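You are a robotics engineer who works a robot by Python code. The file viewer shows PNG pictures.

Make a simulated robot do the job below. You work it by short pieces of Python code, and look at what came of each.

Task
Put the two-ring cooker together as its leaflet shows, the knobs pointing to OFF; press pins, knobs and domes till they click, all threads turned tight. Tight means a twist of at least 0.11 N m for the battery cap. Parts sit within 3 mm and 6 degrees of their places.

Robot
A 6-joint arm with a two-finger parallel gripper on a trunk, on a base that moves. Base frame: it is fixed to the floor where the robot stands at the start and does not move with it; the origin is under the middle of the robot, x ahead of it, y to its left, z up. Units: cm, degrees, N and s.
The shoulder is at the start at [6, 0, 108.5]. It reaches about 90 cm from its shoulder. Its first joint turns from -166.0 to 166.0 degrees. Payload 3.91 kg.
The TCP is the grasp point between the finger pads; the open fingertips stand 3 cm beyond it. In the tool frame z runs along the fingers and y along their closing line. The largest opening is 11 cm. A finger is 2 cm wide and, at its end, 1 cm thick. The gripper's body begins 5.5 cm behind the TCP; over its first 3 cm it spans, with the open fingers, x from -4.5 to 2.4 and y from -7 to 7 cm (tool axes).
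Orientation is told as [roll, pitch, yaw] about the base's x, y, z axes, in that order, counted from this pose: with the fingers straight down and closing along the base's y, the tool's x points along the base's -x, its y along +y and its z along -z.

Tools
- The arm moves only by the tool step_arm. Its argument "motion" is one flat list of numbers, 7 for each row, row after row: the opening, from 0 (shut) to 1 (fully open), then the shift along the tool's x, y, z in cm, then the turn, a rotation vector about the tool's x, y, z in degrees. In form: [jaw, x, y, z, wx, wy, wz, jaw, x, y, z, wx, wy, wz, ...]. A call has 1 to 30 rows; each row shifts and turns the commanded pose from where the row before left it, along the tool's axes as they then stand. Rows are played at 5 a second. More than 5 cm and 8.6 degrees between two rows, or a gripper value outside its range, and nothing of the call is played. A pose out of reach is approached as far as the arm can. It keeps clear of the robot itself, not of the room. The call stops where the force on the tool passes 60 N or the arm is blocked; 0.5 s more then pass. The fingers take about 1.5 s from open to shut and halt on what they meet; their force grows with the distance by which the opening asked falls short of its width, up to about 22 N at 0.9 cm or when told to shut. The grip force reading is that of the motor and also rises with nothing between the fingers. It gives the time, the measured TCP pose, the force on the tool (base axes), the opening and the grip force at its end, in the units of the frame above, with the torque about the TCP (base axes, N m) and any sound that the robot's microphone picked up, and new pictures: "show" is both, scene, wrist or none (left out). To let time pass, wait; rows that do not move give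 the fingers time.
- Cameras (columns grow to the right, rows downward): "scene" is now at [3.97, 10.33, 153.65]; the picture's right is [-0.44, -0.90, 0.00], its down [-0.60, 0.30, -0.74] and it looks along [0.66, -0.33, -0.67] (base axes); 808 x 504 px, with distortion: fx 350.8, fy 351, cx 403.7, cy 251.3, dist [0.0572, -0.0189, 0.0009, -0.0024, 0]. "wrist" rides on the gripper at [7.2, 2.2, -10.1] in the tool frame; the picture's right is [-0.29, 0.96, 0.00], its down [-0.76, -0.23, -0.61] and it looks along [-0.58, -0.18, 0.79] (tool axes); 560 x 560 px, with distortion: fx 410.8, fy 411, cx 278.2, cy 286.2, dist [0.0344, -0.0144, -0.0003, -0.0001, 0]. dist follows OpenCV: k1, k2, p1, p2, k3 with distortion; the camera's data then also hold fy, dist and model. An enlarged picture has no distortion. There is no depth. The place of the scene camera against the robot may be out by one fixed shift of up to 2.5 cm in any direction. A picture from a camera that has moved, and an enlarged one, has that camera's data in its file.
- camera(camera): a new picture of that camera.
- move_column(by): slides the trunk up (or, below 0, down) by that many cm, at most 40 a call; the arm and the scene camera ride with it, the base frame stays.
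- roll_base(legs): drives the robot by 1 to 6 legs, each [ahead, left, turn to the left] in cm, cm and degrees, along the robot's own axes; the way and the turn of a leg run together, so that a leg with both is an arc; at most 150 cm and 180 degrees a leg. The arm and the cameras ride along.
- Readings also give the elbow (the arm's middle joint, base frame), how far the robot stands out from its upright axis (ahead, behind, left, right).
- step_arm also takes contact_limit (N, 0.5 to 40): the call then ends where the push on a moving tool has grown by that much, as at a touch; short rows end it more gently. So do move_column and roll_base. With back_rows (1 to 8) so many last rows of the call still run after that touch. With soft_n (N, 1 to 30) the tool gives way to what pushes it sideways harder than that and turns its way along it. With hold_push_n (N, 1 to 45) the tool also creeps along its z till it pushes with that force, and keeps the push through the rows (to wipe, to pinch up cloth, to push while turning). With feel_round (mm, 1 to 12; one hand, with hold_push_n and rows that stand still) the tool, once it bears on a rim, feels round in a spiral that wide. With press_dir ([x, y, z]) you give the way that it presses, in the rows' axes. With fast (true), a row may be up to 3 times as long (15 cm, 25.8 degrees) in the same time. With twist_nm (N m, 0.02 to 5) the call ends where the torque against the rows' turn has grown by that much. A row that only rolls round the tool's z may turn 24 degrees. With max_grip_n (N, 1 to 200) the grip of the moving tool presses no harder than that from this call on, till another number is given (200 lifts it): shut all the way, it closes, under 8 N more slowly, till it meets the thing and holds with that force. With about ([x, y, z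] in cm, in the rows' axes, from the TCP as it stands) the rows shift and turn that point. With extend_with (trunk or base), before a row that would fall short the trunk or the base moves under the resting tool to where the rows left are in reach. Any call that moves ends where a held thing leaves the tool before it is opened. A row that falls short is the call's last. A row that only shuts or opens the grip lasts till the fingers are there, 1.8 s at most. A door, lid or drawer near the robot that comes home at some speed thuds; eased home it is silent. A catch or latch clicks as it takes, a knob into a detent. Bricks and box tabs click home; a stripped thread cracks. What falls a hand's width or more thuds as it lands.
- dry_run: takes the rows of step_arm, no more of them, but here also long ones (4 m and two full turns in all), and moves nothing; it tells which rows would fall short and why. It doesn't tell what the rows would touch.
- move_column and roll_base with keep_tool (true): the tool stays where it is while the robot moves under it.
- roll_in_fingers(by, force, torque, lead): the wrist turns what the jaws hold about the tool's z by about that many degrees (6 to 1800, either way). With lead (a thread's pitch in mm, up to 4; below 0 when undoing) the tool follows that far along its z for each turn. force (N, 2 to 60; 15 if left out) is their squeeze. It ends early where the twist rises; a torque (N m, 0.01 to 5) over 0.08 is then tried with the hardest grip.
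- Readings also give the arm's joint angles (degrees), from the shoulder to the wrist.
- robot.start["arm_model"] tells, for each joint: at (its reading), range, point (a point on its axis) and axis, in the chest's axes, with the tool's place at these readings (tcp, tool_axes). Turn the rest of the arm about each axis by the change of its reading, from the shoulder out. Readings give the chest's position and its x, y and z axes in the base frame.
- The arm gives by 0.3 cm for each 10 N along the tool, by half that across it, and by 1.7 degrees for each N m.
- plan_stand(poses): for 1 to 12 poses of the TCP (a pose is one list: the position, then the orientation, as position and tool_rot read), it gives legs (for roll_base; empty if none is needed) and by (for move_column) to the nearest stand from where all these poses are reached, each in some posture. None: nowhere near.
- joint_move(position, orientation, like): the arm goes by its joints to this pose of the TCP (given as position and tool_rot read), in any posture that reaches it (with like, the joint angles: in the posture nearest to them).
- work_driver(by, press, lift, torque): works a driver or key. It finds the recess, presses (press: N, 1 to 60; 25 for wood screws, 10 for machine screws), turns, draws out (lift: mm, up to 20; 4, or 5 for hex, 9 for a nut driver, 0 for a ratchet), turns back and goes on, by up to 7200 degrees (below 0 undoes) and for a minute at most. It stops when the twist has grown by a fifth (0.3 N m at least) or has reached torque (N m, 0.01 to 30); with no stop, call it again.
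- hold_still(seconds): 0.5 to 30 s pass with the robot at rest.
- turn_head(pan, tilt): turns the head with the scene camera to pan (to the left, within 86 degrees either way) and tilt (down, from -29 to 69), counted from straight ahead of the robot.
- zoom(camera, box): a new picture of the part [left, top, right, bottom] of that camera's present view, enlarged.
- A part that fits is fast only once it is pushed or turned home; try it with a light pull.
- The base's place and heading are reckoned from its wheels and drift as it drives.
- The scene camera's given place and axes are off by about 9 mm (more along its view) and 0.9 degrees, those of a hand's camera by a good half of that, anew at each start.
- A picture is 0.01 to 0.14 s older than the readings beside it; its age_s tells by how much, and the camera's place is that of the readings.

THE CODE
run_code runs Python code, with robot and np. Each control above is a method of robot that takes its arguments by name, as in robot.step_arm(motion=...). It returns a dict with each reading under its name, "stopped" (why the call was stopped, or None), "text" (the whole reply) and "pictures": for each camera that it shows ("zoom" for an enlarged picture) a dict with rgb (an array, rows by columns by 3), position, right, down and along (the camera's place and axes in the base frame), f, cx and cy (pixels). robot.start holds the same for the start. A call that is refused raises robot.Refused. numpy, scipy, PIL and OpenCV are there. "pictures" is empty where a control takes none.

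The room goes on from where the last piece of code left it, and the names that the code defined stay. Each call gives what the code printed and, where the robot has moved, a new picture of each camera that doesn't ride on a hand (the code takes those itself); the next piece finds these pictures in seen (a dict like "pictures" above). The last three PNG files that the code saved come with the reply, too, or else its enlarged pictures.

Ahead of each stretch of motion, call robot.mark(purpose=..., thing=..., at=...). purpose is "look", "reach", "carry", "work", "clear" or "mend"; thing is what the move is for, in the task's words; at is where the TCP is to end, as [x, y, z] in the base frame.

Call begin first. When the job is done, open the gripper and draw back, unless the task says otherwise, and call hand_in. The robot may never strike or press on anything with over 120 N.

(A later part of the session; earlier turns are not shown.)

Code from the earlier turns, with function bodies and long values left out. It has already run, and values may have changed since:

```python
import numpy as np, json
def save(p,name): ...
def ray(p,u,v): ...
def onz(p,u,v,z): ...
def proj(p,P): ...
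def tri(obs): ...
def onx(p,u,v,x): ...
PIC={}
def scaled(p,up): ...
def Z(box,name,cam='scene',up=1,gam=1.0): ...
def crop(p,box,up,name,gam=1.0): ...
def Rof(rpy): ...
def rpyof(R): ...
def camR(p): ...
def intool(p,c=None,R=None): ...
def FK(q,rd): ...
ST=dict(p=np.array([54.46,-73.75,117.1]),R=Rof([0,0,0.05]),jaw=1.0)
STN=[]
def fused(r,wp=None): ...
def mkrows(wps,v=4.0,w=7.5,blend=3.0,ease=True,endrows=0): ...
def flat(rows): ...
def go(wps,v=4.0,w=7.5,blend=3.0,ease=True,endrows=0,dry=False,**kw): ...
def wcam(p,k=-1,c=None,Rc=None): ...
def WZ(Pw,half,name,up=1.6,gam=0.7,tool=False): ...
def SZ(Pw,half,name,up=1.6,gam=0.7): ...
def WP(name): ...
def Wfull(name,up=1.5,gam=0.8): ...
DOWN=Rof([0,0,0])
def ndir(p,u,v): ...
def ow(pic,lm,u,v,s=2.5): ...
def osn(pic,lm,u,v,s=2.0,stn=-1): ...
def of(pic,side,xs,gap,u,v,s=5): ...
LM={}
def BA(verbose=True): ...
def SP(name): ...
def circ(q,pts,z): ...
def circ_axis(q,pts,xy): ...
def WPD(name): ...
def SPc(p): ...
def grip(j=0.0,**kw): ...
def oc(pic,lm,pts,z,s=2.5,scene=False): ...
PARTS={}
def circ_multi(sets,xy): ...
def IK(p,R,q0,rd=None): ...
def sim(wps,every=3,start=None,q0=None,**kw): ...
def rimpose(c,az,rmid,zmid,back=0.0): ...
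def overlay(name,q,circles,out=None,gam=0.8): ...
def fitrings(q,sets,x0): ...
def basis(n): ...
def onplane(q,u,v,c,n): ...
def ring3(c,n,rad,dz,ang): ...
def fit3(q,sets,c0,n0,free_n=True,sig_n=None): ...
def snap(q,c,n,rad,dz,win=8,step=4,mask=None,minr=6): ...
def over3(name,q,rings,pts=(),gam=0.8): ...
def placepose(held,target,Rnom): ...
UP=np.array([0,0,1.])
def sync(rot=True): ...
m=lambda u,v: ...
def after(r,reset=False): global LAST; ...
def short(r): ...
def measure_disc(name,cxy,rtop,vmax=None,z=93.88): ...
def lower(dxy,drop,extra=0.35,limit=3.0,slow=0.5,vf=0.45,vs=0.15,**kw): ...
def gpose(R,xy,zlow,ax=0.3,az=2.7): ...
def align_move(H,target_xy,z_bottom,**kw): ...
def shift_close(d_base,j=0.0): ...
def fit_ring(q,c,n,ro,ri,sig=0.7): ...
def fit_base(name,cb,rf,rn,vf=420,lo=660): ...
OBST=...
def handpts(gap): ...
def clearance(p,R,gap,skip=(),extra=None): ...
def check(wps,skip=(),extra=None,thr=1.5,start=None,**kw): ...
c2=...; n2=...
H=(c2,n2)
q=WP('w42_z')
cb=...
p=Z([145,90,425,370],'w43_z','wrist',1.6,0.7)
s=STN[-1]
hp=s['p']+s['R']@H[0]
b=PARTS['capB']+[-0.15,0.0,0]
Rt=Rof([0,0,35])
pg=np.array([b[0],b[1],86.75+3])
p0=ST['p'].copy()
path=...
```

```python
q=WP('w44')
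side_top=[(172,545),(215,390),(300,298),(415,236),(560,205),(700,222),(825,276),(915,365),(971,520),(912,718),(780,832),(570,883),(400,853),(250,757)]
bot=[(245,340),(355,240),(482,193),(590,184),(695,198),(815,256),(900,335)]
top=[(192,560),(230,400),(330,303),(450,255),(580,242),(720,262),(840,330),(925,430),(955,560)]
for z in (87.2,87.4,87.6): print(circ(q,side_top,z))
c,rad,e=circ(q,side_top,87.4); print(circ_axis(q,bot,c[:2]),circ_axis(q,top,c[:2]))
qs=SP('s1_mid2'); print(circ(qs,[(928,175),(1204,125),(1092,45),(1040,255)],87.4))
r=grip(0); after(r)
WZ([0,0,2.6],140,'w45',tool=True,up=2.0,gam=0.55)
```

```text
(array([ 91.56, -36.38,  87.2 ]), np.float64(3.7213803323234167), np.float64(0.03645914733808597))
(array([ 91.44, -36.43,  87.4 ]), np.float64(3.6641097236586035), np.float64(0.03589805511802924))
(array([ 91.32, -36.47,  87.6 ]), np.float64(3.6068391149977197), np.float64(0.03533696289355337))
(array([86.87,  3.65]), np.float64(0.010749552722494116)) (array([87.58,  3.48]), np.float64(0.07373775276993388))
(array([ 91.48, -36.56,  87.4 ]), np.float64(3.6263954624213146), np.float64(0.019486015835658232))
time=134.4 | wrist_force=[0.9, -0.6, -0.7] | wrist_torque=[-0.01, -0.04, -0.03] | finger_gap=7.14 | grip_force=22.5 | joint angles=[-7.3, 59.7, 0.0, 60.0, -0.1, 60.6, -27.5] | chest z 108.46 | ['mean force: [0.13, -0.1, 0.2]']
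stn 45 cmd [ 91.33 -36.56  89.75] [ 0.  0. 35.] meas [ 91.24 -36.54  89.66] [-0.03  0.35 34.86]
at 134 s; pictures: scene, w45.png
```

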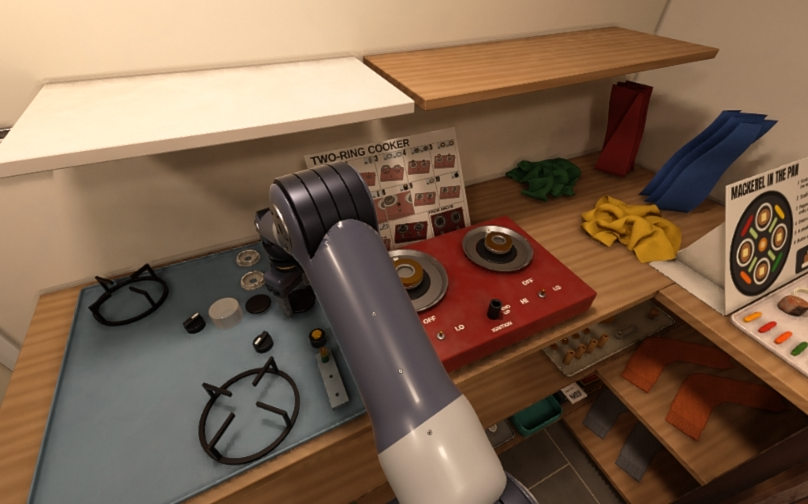

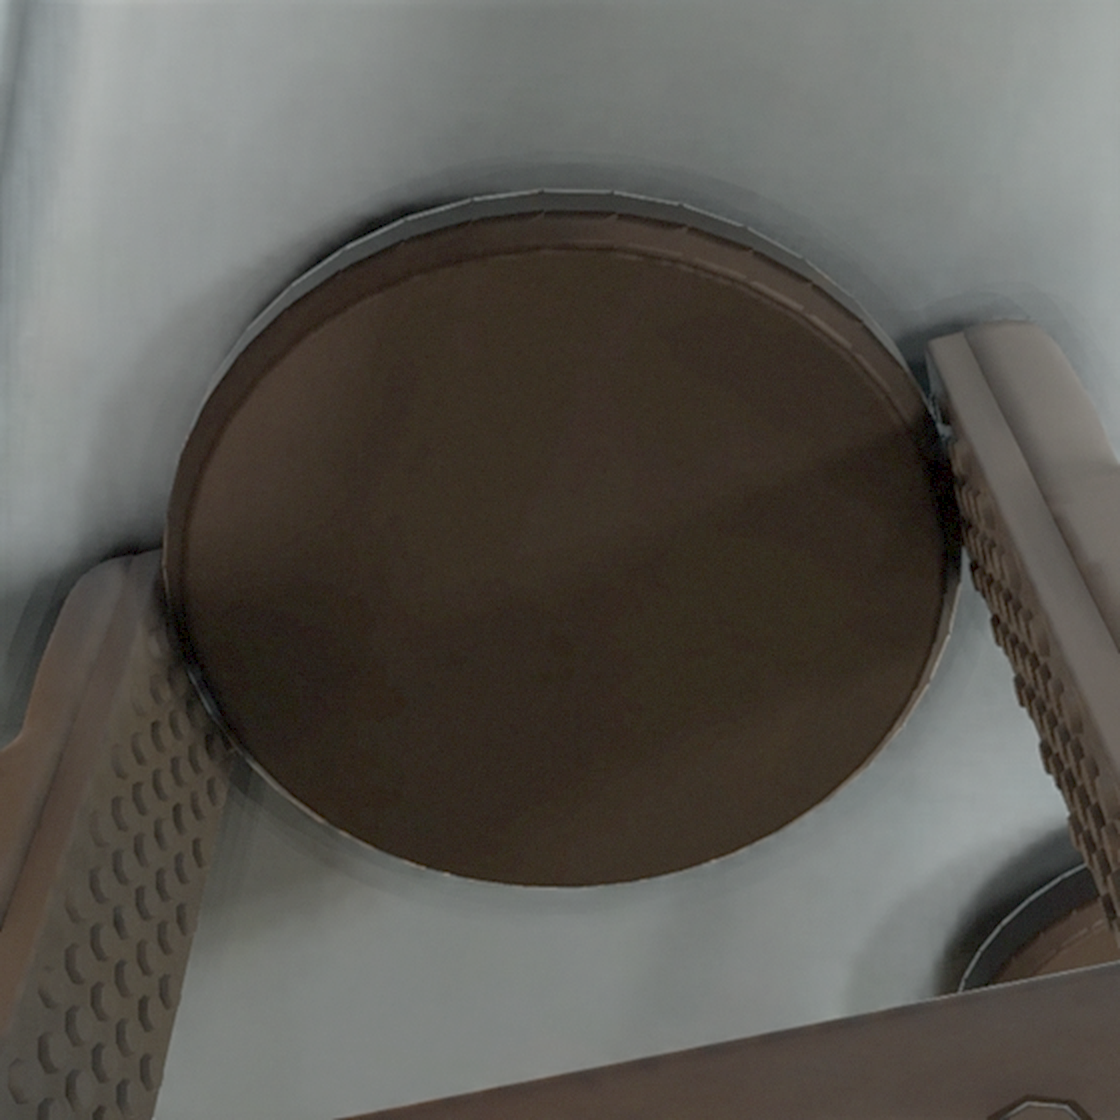

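```python
q=intool(PIC['w45']); s=STN[-1]; n0=s['R'].T@UP
st=[(163,550),(205,402),(292,305),(405,241),(545,211),(690,227),(812,281),(900,365),(961,530),(903,723),(770,838),(560,887),(395,858),(245,762)]
bt=[(237,345),(345,245),(470,198),(578,189),(683,203),(805,261),(890,340)]
c,n,e,rms=fit3(q,[(st,3.6,1.2),(bt,3.6,0.67)],[0,0,3.25],n0,sig_n=0.4);print(c,n,e,rms)
H=(c,n0)
pp,Rp=placepose(H,[*LM['burL'][:2],97.05-0.67],DOWN); print(pp,rpyof(Rp))
robot.mark(purpose='carry',thing='large burner cap',at=list(map(float,pp)))
p0=ST['p'].copy()
path=[(p0+[0,0,4.5],None,0),([85,-39.5,100],Rof([0,0,24]),0),([81,-53,102],Rp,0),(pp+[0,0,2.3],Rp,0),(pp+[0,0,1.3],Rp,0)]
check(path,v=3.4,blend=2.5,extra=ring3(c,n0,3.6,0,np.radians(np.arange(0,360,30))),gap=7.14,skip=('table','capB'))
r=go(path,v=3.4,blend=2.5,endrows=1)
p=Z([135,60,435,360],'w46_z','wrist',2.0,0.7);p['stn']=len(STN)-1
s=STN[-1]; hp=s['p']+s['R']@H[0]; hn=s['R']@H[1]; print('held',hp,hn)
q=WP('w46_z'); cb=np.r_[LM['burL'][:2],94.0]
for win in (10,6,4):
    a=snap(q,cb,UP,4.0,1.2,win=win,mask=lambda u,v:v<400,minr=1.5)
    cb,n,e,rms=fit3(q,[(a,4.0,1.2)],cb,UP,free_n=False); print(cb,e,rms,len(a))
over3('w46_z',q,[(cb,UP,4.0,1.2),(cb,UP,3.88,3.0),(hp,hn,3.6,1.2)])
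```

```text
[-0.08 -0.02  3.24] [ 0.01 -0.   -1.  ] 0.02464124231279463 0.010347229163968992
[ 80.89 -58.9   99.62] [-0.03  0.35 -0.  ]
('held', 'burL') 0.58 at 31 / 32 [ 80.89 -58.9  100.92]
('finger', 'burL') 0.81 at 31 / 32 [ 80.89 -58.9  100.92]
('held', 'pinL') 0.86 at 31 / 32 [ 80.89 -58.9  100.92]
('finger', 'bluerimR') 1.23 at 0 / 32 [ 91.33 -36.56  90.32]
time=138.0 | wrist_force=[0.7, 0.0, -2.3] | wrist_torque=[-0.02, -0.02, 0.01] | finger_gap=7.14 | grip_force=22.0 | joint angles=[17.8, 38.4, 0.0, 77.7, -0.1, 64.2, -17.8] | chest z 108.46 | []
stn 46 cmd [ 80.89 -58.9  100.92] [-0.03  0.35 -0.  ] meas [ 80.87 -58.94 100.89] [-0.01  0.44  0.1 ]
held [ 80.93 -58.96  97.66] [ 0. -0.  1.]
[ 80.95 -58.94  94.  ] 0.08151524355745599 0.019696070216951838 30
[ 80.94 -58.93  94.07] 0.008601721852748767 0.004172373699363603 28
[ 80.94 -58.93  94.06] 0.012322394852080532 0.005144989868363675 30
at 138 s; pictures: scene, w46_z.png
```

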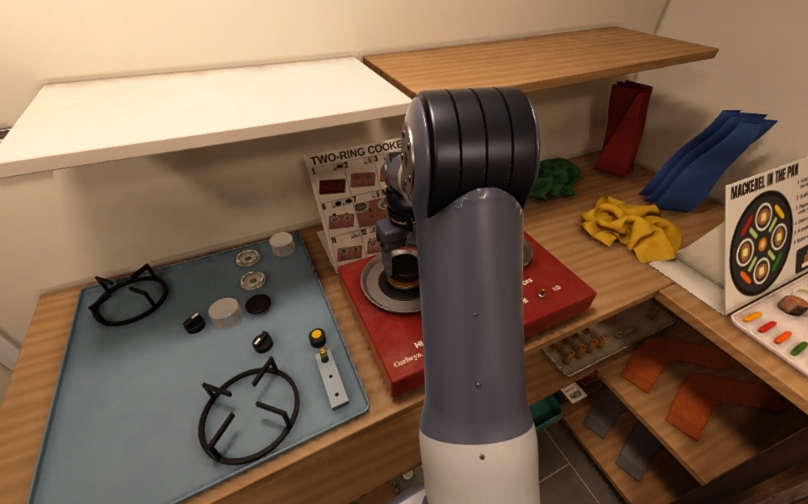

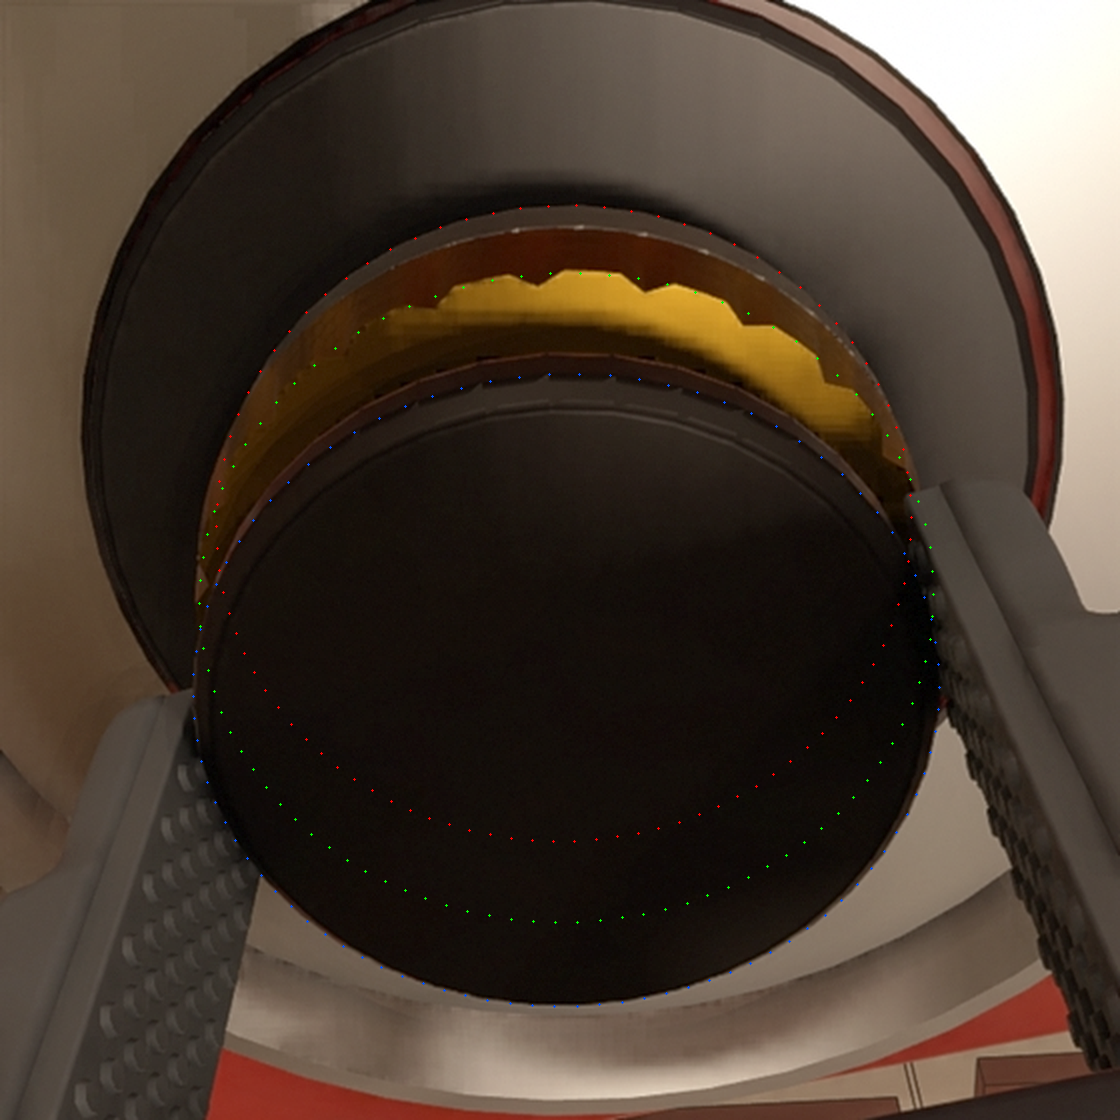

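```python
r=lower([0.01,0.02],0.85,extra=0.55,vf=0.25,limit=2.5)
s=STN[-1]; hp=s['p']+s['R']@H[0]; print('held',hp)
SZ([81,-59,97],16,'s47',up=1.3,gam=0.6)
```

```text
time=140.0 | wrist_force=[0.3, 0.8, -1.0] | wrist_torque=[-0.01, -0.04, 0.03] | finger_gap=7.14 | grip_force=21.8 | joint angles=[17.8, 39.0, 0.0, 78.1, -0.1, 63.1, -17.7] | chest z 108.43 | ["stopped in row 7: the force on the tool changed by as much as was asked; the commanded pose now lies on the row's line, as far along as the tool got"]
stn 47 cmd [ 80.94 -58.86 100.12] [-0.03  0.35 -0.  ] meas [ 80.94 -58.86 100.12] [-0.03  0.37  0.01]
held [ 81.   -58.88  96.88]
at 140 s; pictures: scene, s47.png
```

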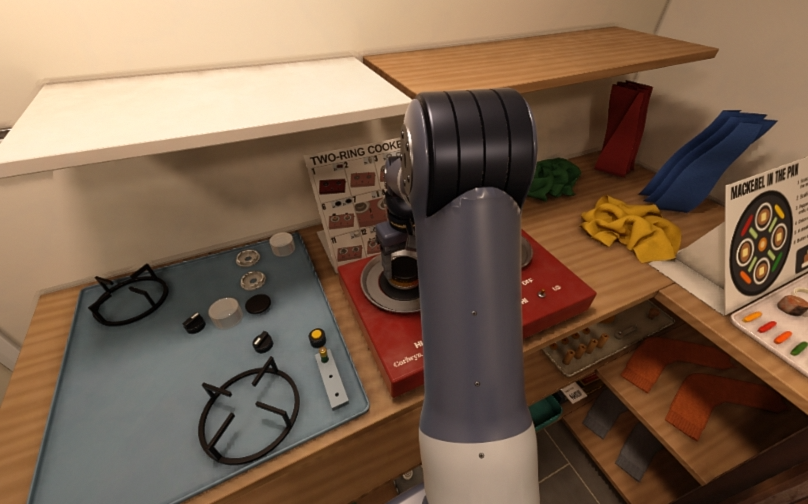

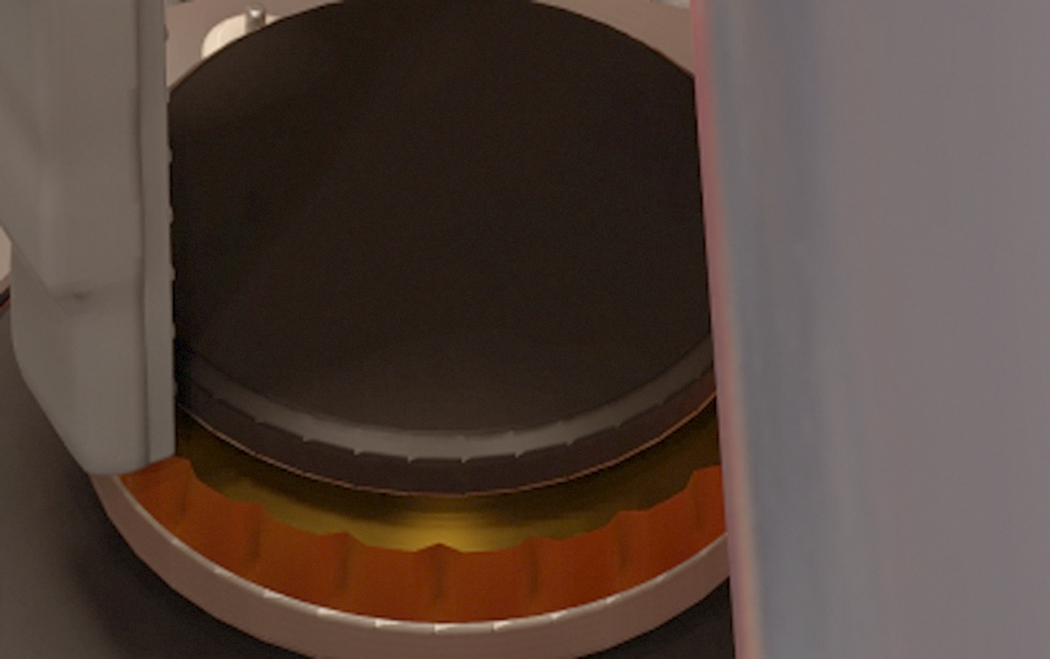

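```python
robot.mark(purpose='clear',thing='large burner cap',at=list(map(float,ST['p']+[0,0,2])))
r=grip(0.76); after(r)
p=Z([135,60,435,360],'w48_z','wrist',2.0,0.6);p['stn']=len(STN)-1
q=WP('w48_z'); cc=np.r_[LM['burL'][:2],96.45]
for win in (10,6,4):
    a=snap(q,cc,UP,3.6,1.2,win=win,minr=1.0)
    cc,n,e,rms=fit3(q,[(a,3.6,1.2)],cc,UP,sig_n=3); print(cc,n,e,rms,len(a))
over3('w48_z',q,[(cc,n,3.6,1.2)],gam=0.6)
SZ([81,-59,97],16,'s48',up=1.3,gam=0.6)
```

```text
time=140.7 | wrist_force=[-0.9, 0.0, -0.2] | wrist_torque=[0.01, 0.0, -0.01] | finger_gap=8.29 | grip_force=0.0 | joint angles=[17.8, 39.1, 0.0, 78.0, -0.1, 63.2, -17.7] | chest z 108.43 | ['mean force: [0.14, 0.1, -0.56]']
stn 48 cmd [ 80.94 -58.86 100.12] [-0.03  0.35 -0.  ] meas [ 80.97 -58.89 100.1 ] [-0.03  0.4   0.01]
[ 80.9  -58.89  96.47] [0.03 0.   1.  ] 0.11432758832428425 0.03162246017766515 81
[ 80.91 -58.89  96.42] [0.02 0.   1.  ] 0.08484832187290658 0.021666236179079326 67
[ 80.93 -58.89  96.38] [ 0.01 -0.01  1.  ] 0.04589101817868313 0.013165617994380768 65
at 141 s; pictures: scene, w48_z.png, s48.png
```

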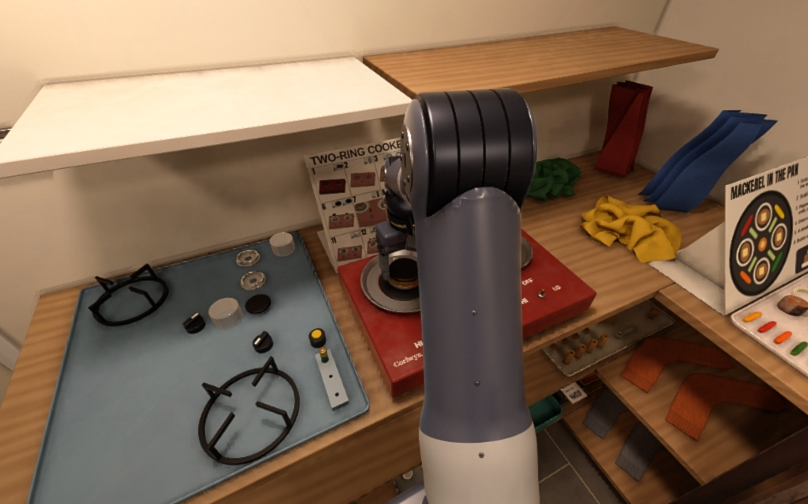

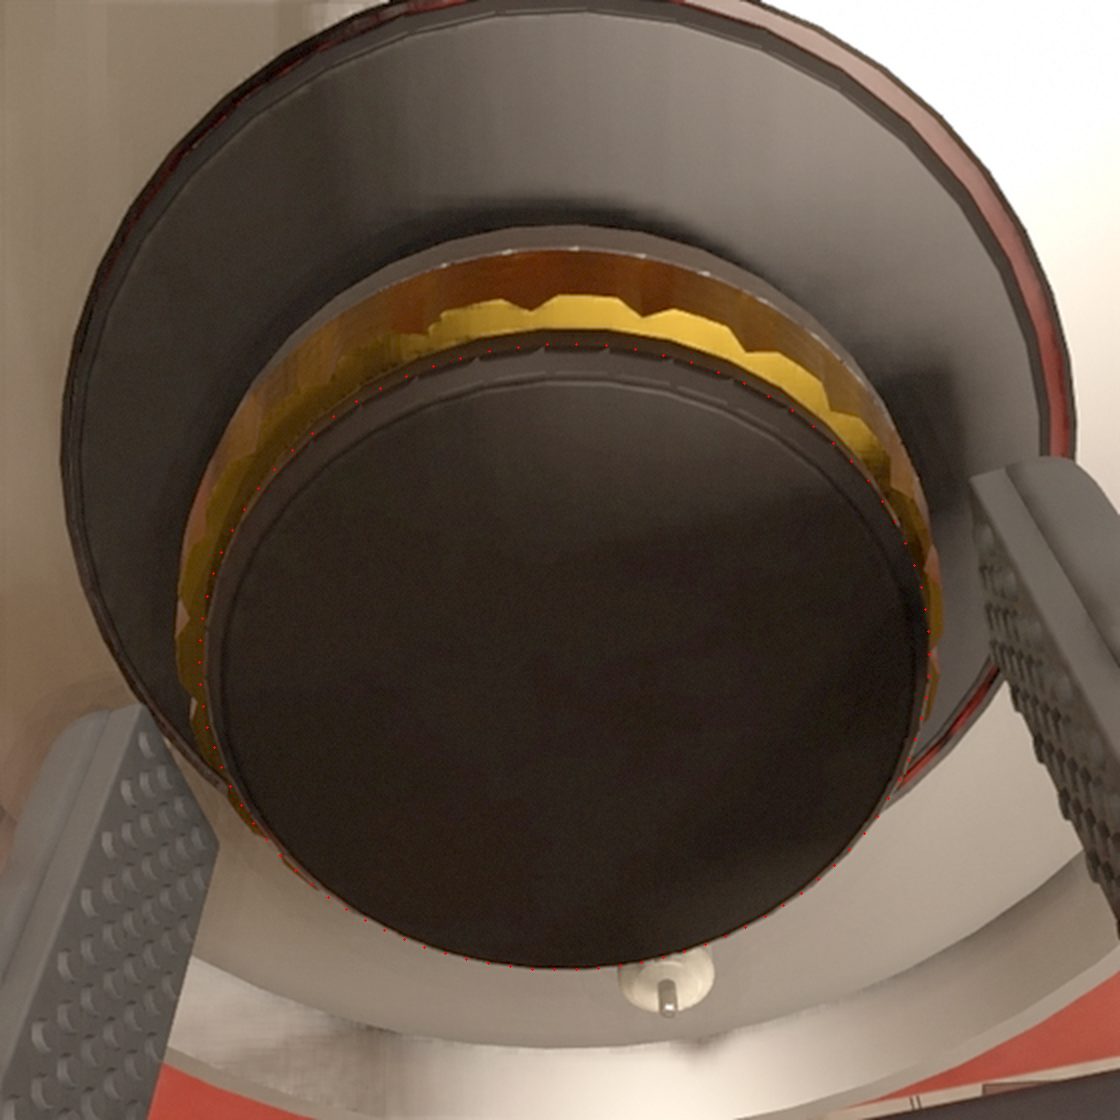

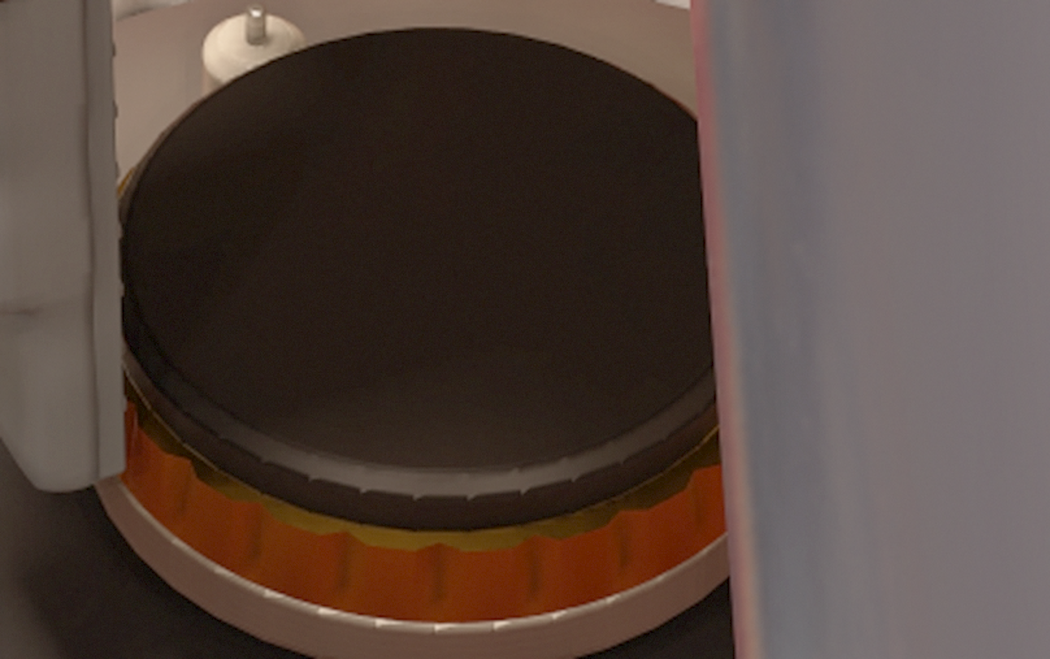

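```python
del OBST['capB']; OBST['burL']=(80.95,-58.9,4.0,97.85)
b=PARTS['capS']+[-0.15,0.05,0]; Rt=Rof([0,0,60]); pg=np.array([b[0],b[1],87.12+3])
p0=ST['p'].copy()
path=[(p0+[0,0,2.2],None,.76),([81.5,-48,102],Rof([0,0,20]),.7),([89,-33,98],Rof([0,0,54]),.62),(pg+[0,0,5],Rt,.62),(pg,Rt,.62)]
check(path,v=3.8,blend=2.5,skip=('table','capS')); 
robot.mark(purpose='reach',thing='small burner cap',at=list(map(float,pg)))
r=go(path,v=3.8,blend=2.5)
WZ([0,0,2.6],120,'w49',tool=True,up=2.0,gam=0.55)
q=WP('w49'); cc=np.r_[b[:2],86.4]
for win in (14,8,4):
    a=snap(q,cc,UP,2.8,1.2,win=win,minr=1.0)
    cc,n,e,rms=fit3(q,[(a,2.8,1.2)],cc,UP,free_n=False); print(cc,e,rms,len(a))
over3('w49',q,[(cc,UP,2.8,1.2),(cc,UP,2.8,0.67)],gam=0.55)
s=STN[-1]; print(s['R'].T@(cc-s['p']))
```

```text
('finger', 'burL') 0.15 at 0 / 36 [ 80.94 -58.86 100.75]
('finger', 'domeN') 1.5 at 33 / 36 [ 94.62 -27.71  91.51]
time=144.4 | wrist_force=[-0.2, -0.2, 0.0] | wrist_torque=[-0.02, -0.02, -0.02] | finger_gap=6.83 | grip_force=0.2 | joint angles=[-14.8, 66.6, 0.0, 44.6, 0.1, 68.9, -45.0] | chest z 108.34 | []
stn 49 cmd [ 94.62 -27.71  90.12] [ 0.  0. 60.] meas [ 94.53 -27.67  90.1 ] [ 0.11  0.02 59.97]
[ 94.63 -27.68  86.34] 0.11769379988847462 0.036482230386329584 83
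[ 94.65 -27.65  86.31] 0.059670818330860964 0.01499798193297275 90
[ 94.66 -27.65  86.3 ] 0.03500327750778931 0.011821593643241427 89
[-0.09 -0.11  3.8 ]
at 144 s; pictures: scene, w49.png
```

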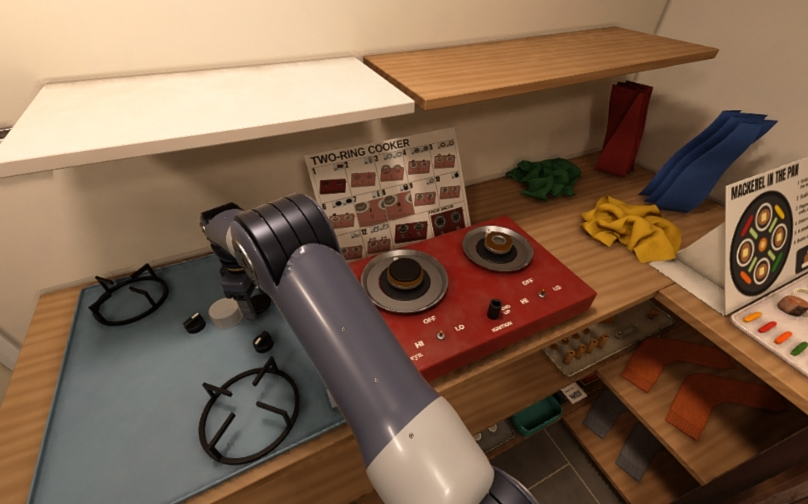

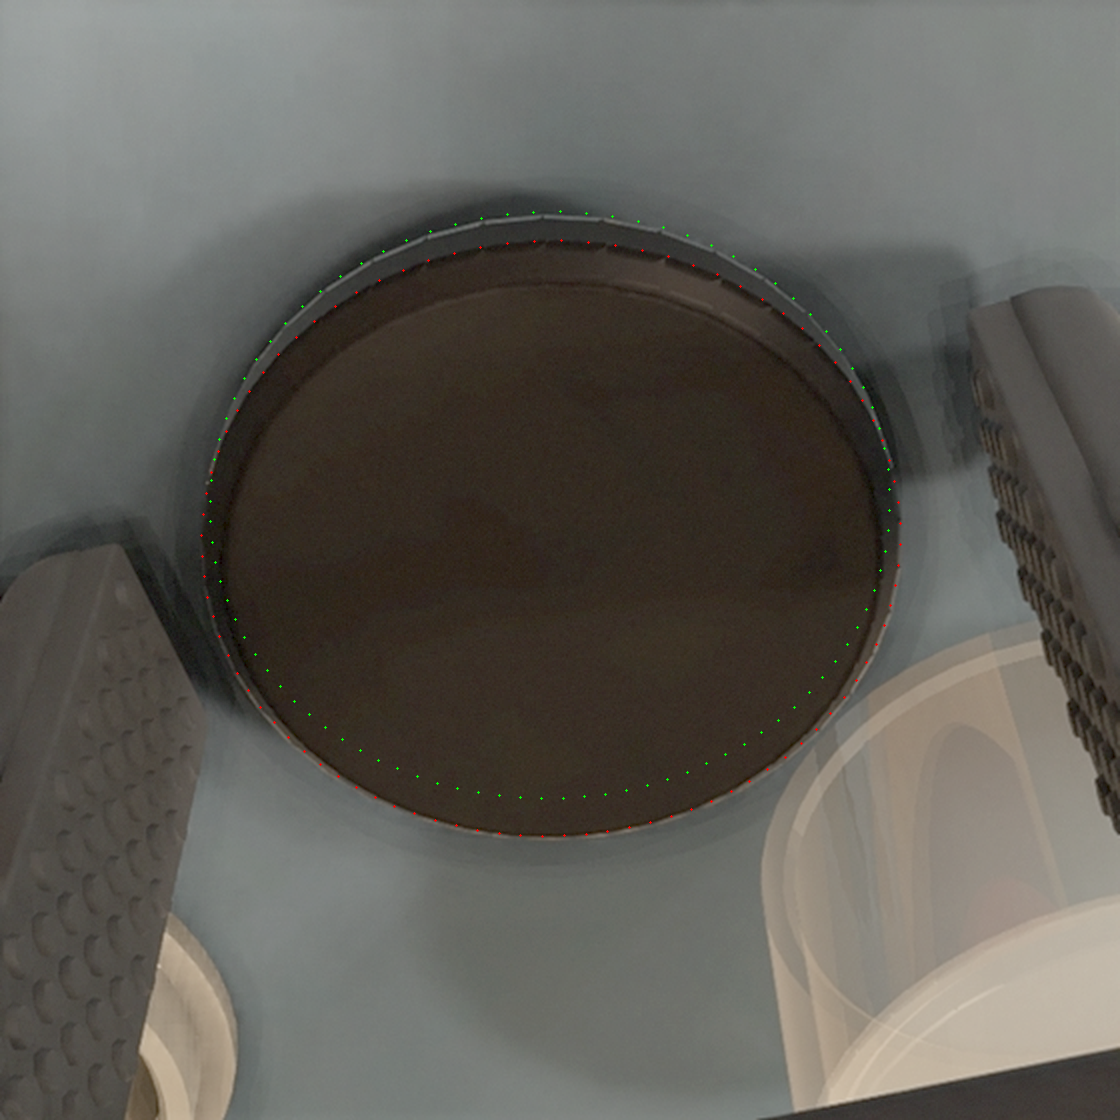

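```python
r=shift_close(np.array([0.08,-0.02,-0.1]))
WZ([0,0,2.6],120,'w50',tool=True,up=2.0,gam=0.55)
q=intool(PIC['w50']); s=STN[-1]; n0=s['R'].T@UP; c=np.array([-0.08,0,3.7])
for win in (14,8,4):
    a=snap(q,c,n0,2.8,1.2,win=win,minr=1.0)
    c,n,e,rms=fit3(q,[(a,2.8,1.2)],c,n0,sig_n=0.5); print(c,n,e,rms,len(a))
over3('w50',q,[(c,n,2.8,1.2),(c,n,2.8,0.72)],gam=0.55)
H=(c,n0)
pp,Rp=placepose(H,[*LM['burR'][:2],96.38],Rof([0,0,0])); print(pp,rpyof(Rp))
robot.mark(purpose='carry',thing='small burner cap',at=list(map(float,pp)))
p0=ST['p'].copy()
path=[(p0+[0,0,5],None,0),([85,-36,100.5],Rof([0,0,48]),0),([78.5,-50,103.5],Rof([0,0,32]),0),([78.5,-76,103],Rof([0,0,3]),0),(pp+[0,0,2.3],Rp,0),(pp+[0,0,1.2],Rp,0)]
check(path,v=3.8,blend=2.5,extra=ring3(c,n0,2.8,0,np.radians(np.arange(0,360,30))),gap=5.5,skip=('table','capS'))
r=go(path,v=3.8,blend=2.5,endrows=1)
p=Z([145,70,425,350],'w51_z','wrist',2.0,0.7);p['stn']=len(STN)-1
s=STN[-1]; hp=s['p']+s['R']@H[0]; hn=s['R']@H[1]; print('held',hp,hn)
q=WP('w51_z'); cb=np.r_[LM['burR'][:2],94.0]
for win in (10,6,4):
    a=snap(q,cb,UP,3.2,1.2,win=win,mask=lambda u,v:v<430,minr=1.5)
    cb,n,e,rms=fit3(q,[(a,3.2,1.2)],cb,UP,free_n=False); print(cb,e,rms,len(a))
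over3('w51_z',q,[(cb,UP,3.2,1.2),(cb,UP,3.1,3.0),(hp,hn,2.8,1.2)])
```

```text
time=145.6 | wrist_force=[0.0, -0.2, 0.2] | wrist_torque=[0.0, -0.01, -0.01] | finger_gap=5.47 | grip_force=21.5 | joint angles=[-14.8, 67.0, 0.0, 44.0, 0.0, 69.2, -45.0] | chest z 108.34 | []
stn 50 cmd [ 94.7  -27.73  90.02] [ 0.  0. 60.] meas [ 94.64 -27.78  90.01] [ 0.17  0.25 59.89]
[-0.03 -0.01  3.66] [-0.  0. -1.] 0.10264035357284884 0.028331038798384472 87
[-0.04 -0.02  3.67] [ 0.  0. -1.] 0.05567028676969743 0.016094130357288308 88
[-0.05 -0.02  3.68] [ 0.  0. -1.] 0.030629448677157445 0.009935490780755934 86
[ 80.45 -84.35 100.06] [0.17 0.25 0.  ]
('held', 'burR') 0.48 at 56 / 57 [ 80.45 -84.35 101.26]
('held', 'domeN') 0.72 at 0 / 57 [ 94.7  -27.73  90.65]
('held', 'pinR') 0.82 at 56 / 57 [ 80.45 -84.35 101.26]
('finger', 'burR') 1.14 at 56 / 57 [ 80.45 -84.35 101.26]
('finger', 'domeN') 1.48 at 0 / 57 [ 94.7  -27.73  90.65]
time=150.7 | wrist_force=[-1.2, 1.0, -1.0] | wrist_torque=[0.02, 0.02, -0.02] | finger_gap=5.47 | grip_force=22.5 | joint angles=[41.2, 57.0, 0.0, 43.2, -0.2, 79.9, -40.8] | chest z 108.46 | []
stn 51 cmd [ 80.45 -84.35 101.26] [0.17 0.25 0.  ] meas [ 80.5  -84.45 101.37] [-0.18  0.35 -0.17]
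held [ 80.53 -84.48  97.69] [0.   0.01 1.  ]
[ 80.55 -84.42  94.  ] 0.06639098912345665 0.013901475483750873 31
[ 80.55 -84.42  94.01] 0.018896989966566746 0.007515027015050003 33
[ 80.56 -84.42  94.  ] 0.017970459465558974 0.00723966070711411 33
at 151 s; pictures: scene, w50.png, w51_z.png
```

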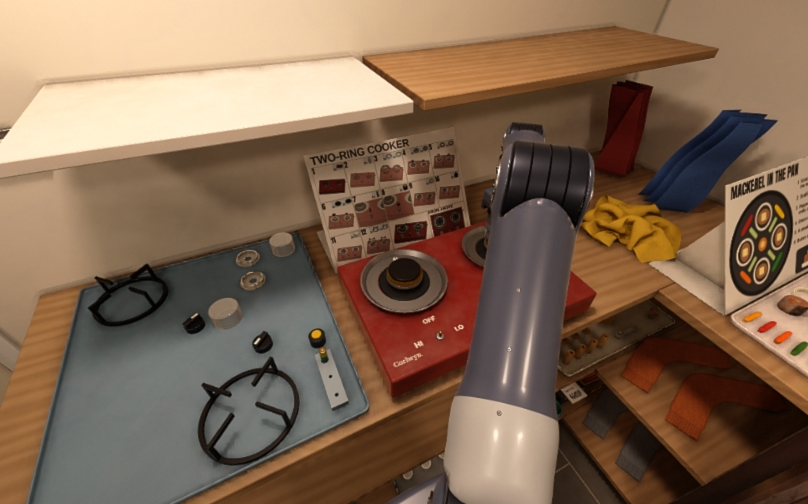

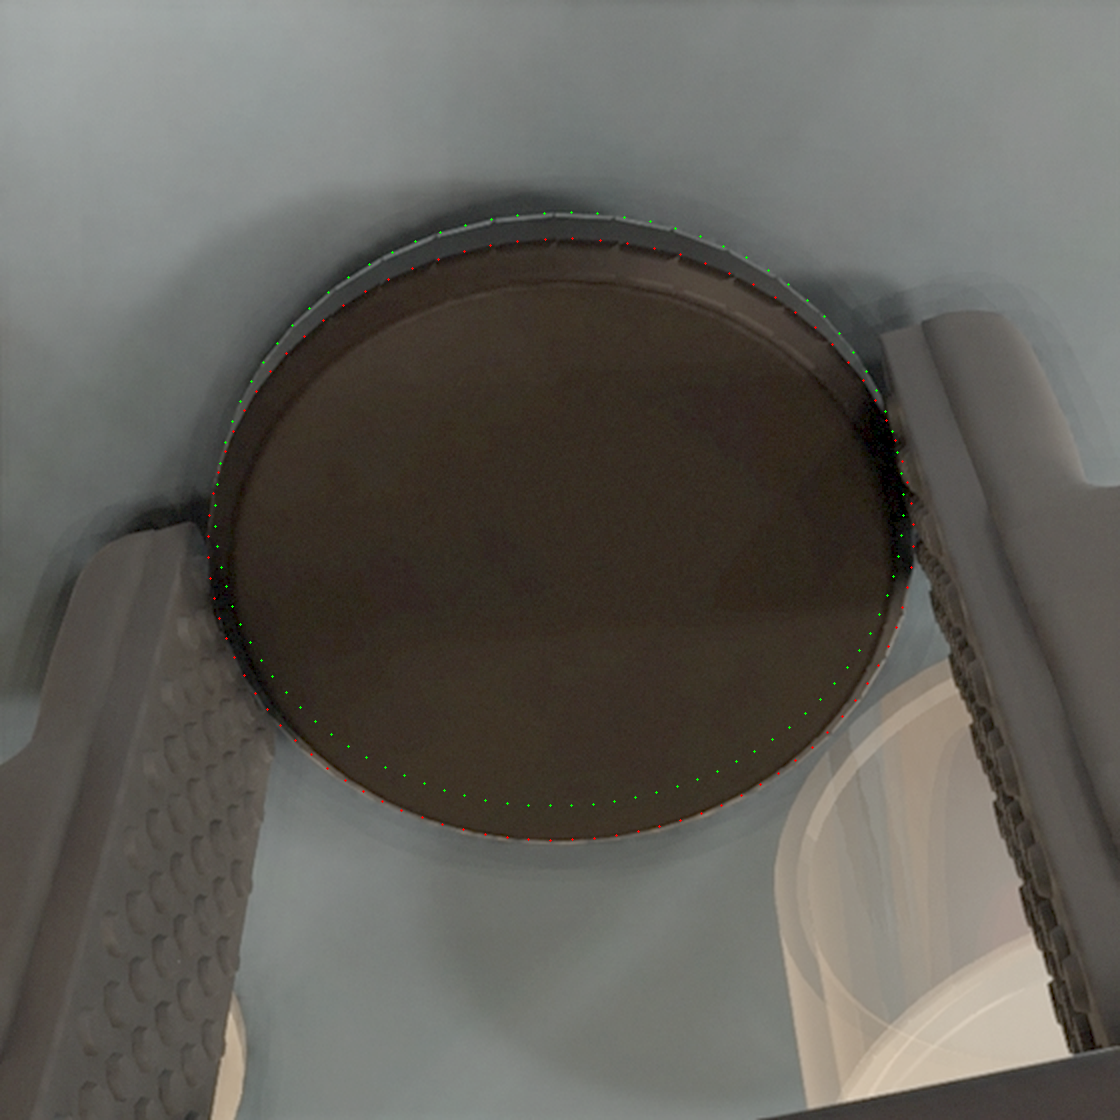

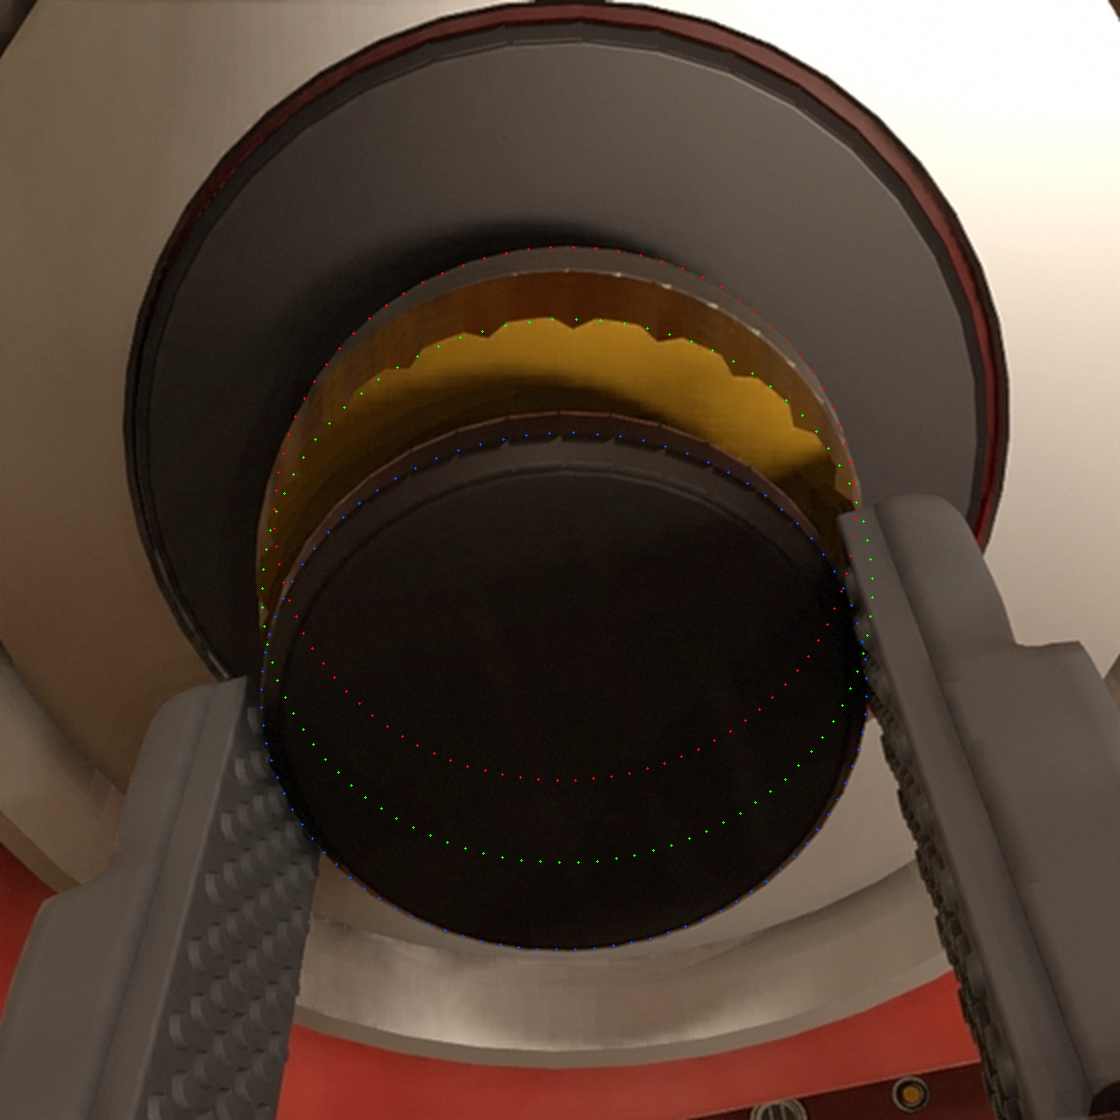

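```python
r=lower([0.02,0.04],hp[2]-96.4,extra=0.4,vf=0.3,limit=2.5)
s=STN[-1]; hp=s['p']+s['R']@H[0]; print('held',hp)
if hp[2]<96.65:
    robot.mark(purpose='clear',thing='small burner cap',at=list(map(float,ST['p']+[0,0,2])))
    r=grip(0.6); after(r)
p=Z([145,70,425,350],'w53_z','wrist',1.8,0.6);p['stn']=len(STN)-1
```

```text
time=152.8 | wrist_force=[0.0, -0.4, -0.4] | wrist_torque=[0.01, -0.05, 0.02] | finger_gap=5.47 | grip_force=22.1 | joint angles=[41.2, 57.6, 0.0, 44.2, -0.2, 78.3, -40.9] | chest z 108.46 | ["stopped in row 8: the force on the tool changed by as much as was asked; the commanded pose now lies on the row's line, as far along as the tool got"]
stn 52 cmd [ 80.46 -84.36 100.06] [0.17 0.25 0.  ] meas [ 80.46 -84.36 100.06] [-0.06  0.36 -0.21]
held [ 80.49 -84.38  96.38]
time=153.3 | wrist_force=[0.0, -0.4, -0.2] | wrist_torque=[0.03, 0.01, -0.02] | finger_gap=6.58 | grip_force=0.0 | joint angles=[41.1, 57.6, 0.0, 44.2, -0.2, 78.4, -40.8] | chest z 108.46 | ['mean force: [-0.53, -0.04, -0.25]']
stn 53 cmd [ 80.46 -84.36 100.06] [0.17 0.25 0.  ] meas [ 80.52 -84.33 100.16] [-0.09  0.37 -0.17]
at 153 s; pictures: scene, w53_z.png
```

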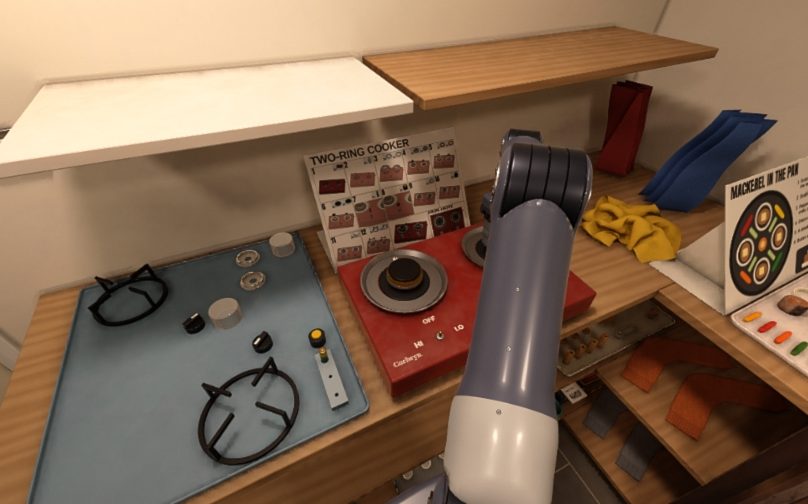

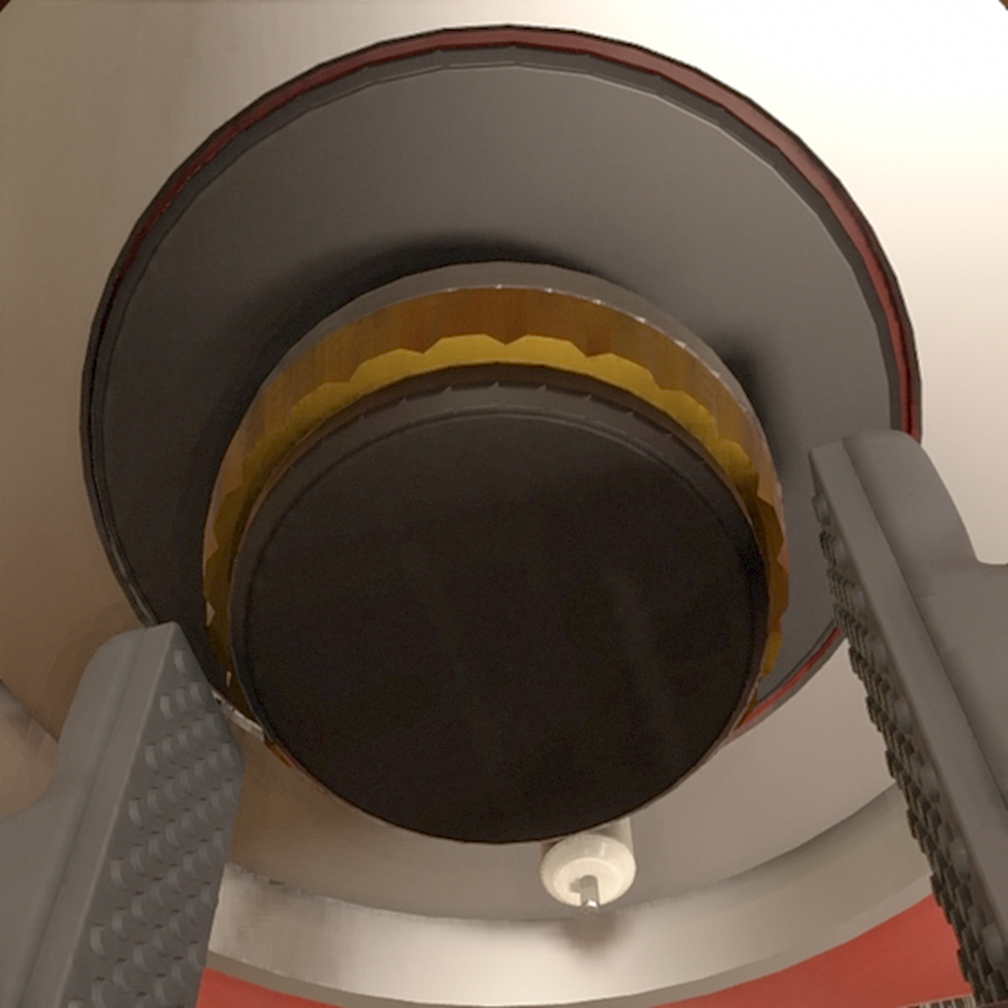

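```python
del OBST['capS']; OBST['burR']=(80.5,-84.36,3.2,97.85)
pg=np.array([73.55,-37.28,93.15])
p0=ST['p'].copy()
path=[(p0+[0,0,2.2],None,.6),([76,-74,103],DOWN,.5),([73.5,-46,101.5],DOWN,.3),(pg+[0,0,4],DOWN,.26),(pg,DOWN,.26)]
check(path,v=3.8,blend=2.5,skip=('table','bat')); 
robot.mark(purpose='reach',thing='battery',at=list(map(float,pg)))
r=go(path,v=3.8,blend=2.5)
WZ([0,0,3.5],75,'w54',tool=True,up=1.8,gam=0.7)
```

```text
('finger', 'burR') 0.09 at 0 / 46 [ 80.46 -84.36 100.68]
time=157.5 | wrist_force=[0.0, 0.0, 0.8] | wrist_torque=[-0.02, -0.02, 0.03] | finger_gap=2.87 | grip_force=0.0 | joint angles=[-9.3, 35.5, 0.0, 100.4, 0.1, 44.1, 9.4] | chest z 108.53 | []
stn 54 cmd [ 73.55 -37.28  93.15] [0. 0. 0.] meas [ 73.51 -37.32  93.1 ] [-0.08  0.09  0.01]
at 158 s; pictures: scene, w54.png
```

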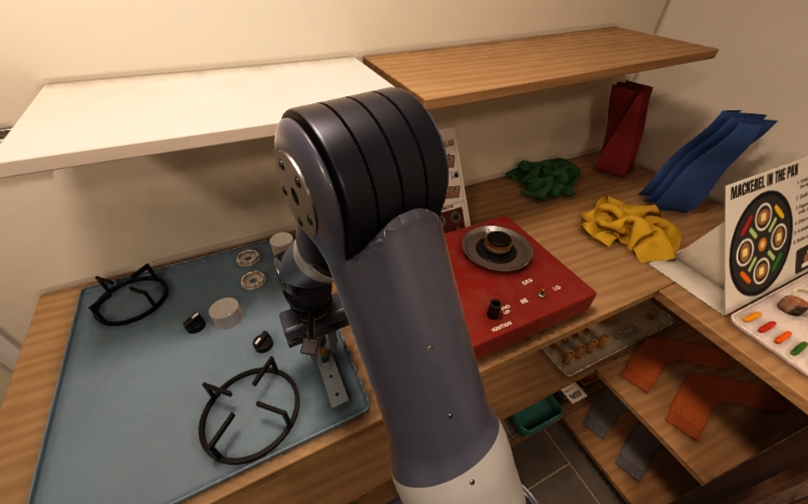

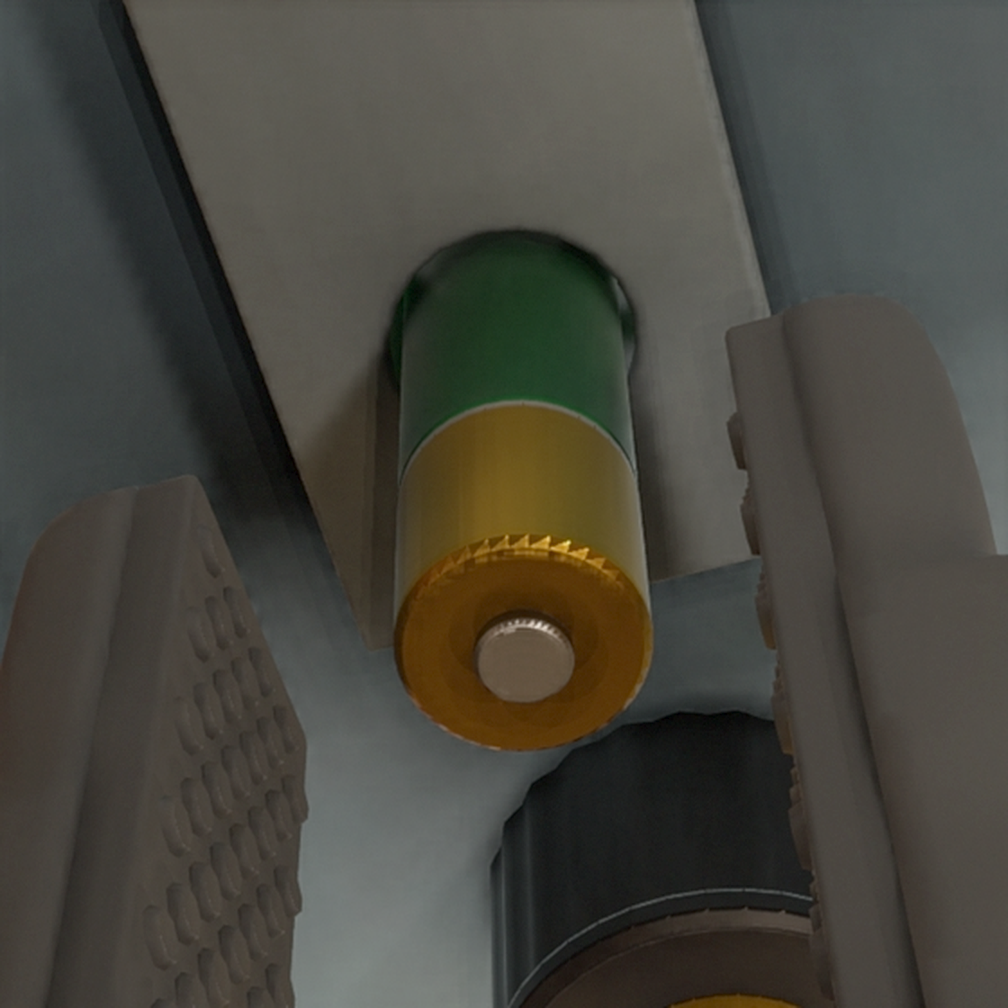

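```python
q=WP('w54'); s=STN[-1]
print('nub',tri([(q,525,662),(WPD('w2_f'),523,303),(SP('s1_blk'),537,252)]))
top=[(394,645),(653,640),(524,533),(524,750),(430,570),(615,565),(430,718),(618,716)]
for z in (91.2,91.4,91.6): print(circ(q,top,z))
band=[(399,476),(450,418),(520,401),(590,420),(637,472)]
hole=[(388,345),(420,268),(515,226),(600,258),(638,330)]
print('hole',circ(q,hole,87.63))
c,rad,e=circ(q,top,91.4); print('band',circ_axis(q,band,c[:2]))
```

```text
nub (array([ 73.67, -37.29,  91.13]), [0.04, 0.02, 0.03])
(array([ 73.47, -37.23,  91.2 ]), np.float64(0.6932663240010176), np.float64(0.005186687991947658))
(array([ 73.34, -37.2 ,  91.4 ]), np.float64(0.6821067084645805), np.float64(0.005103197060388975))
(array([ 73.21, -37.16,  91.6 ]), np.float64(0.6709470929154119), np.float64(0.00501970614289049))
hole (array([ 73.51, -37.23,  87.63]), np.float64(0.7990706402819214), np.float64(0.007869508517388435))
band (array([90.04,  0.71]), np.float64(0.006366404395756864))
at 158 s; pictures: none, as the robot has not moved
```

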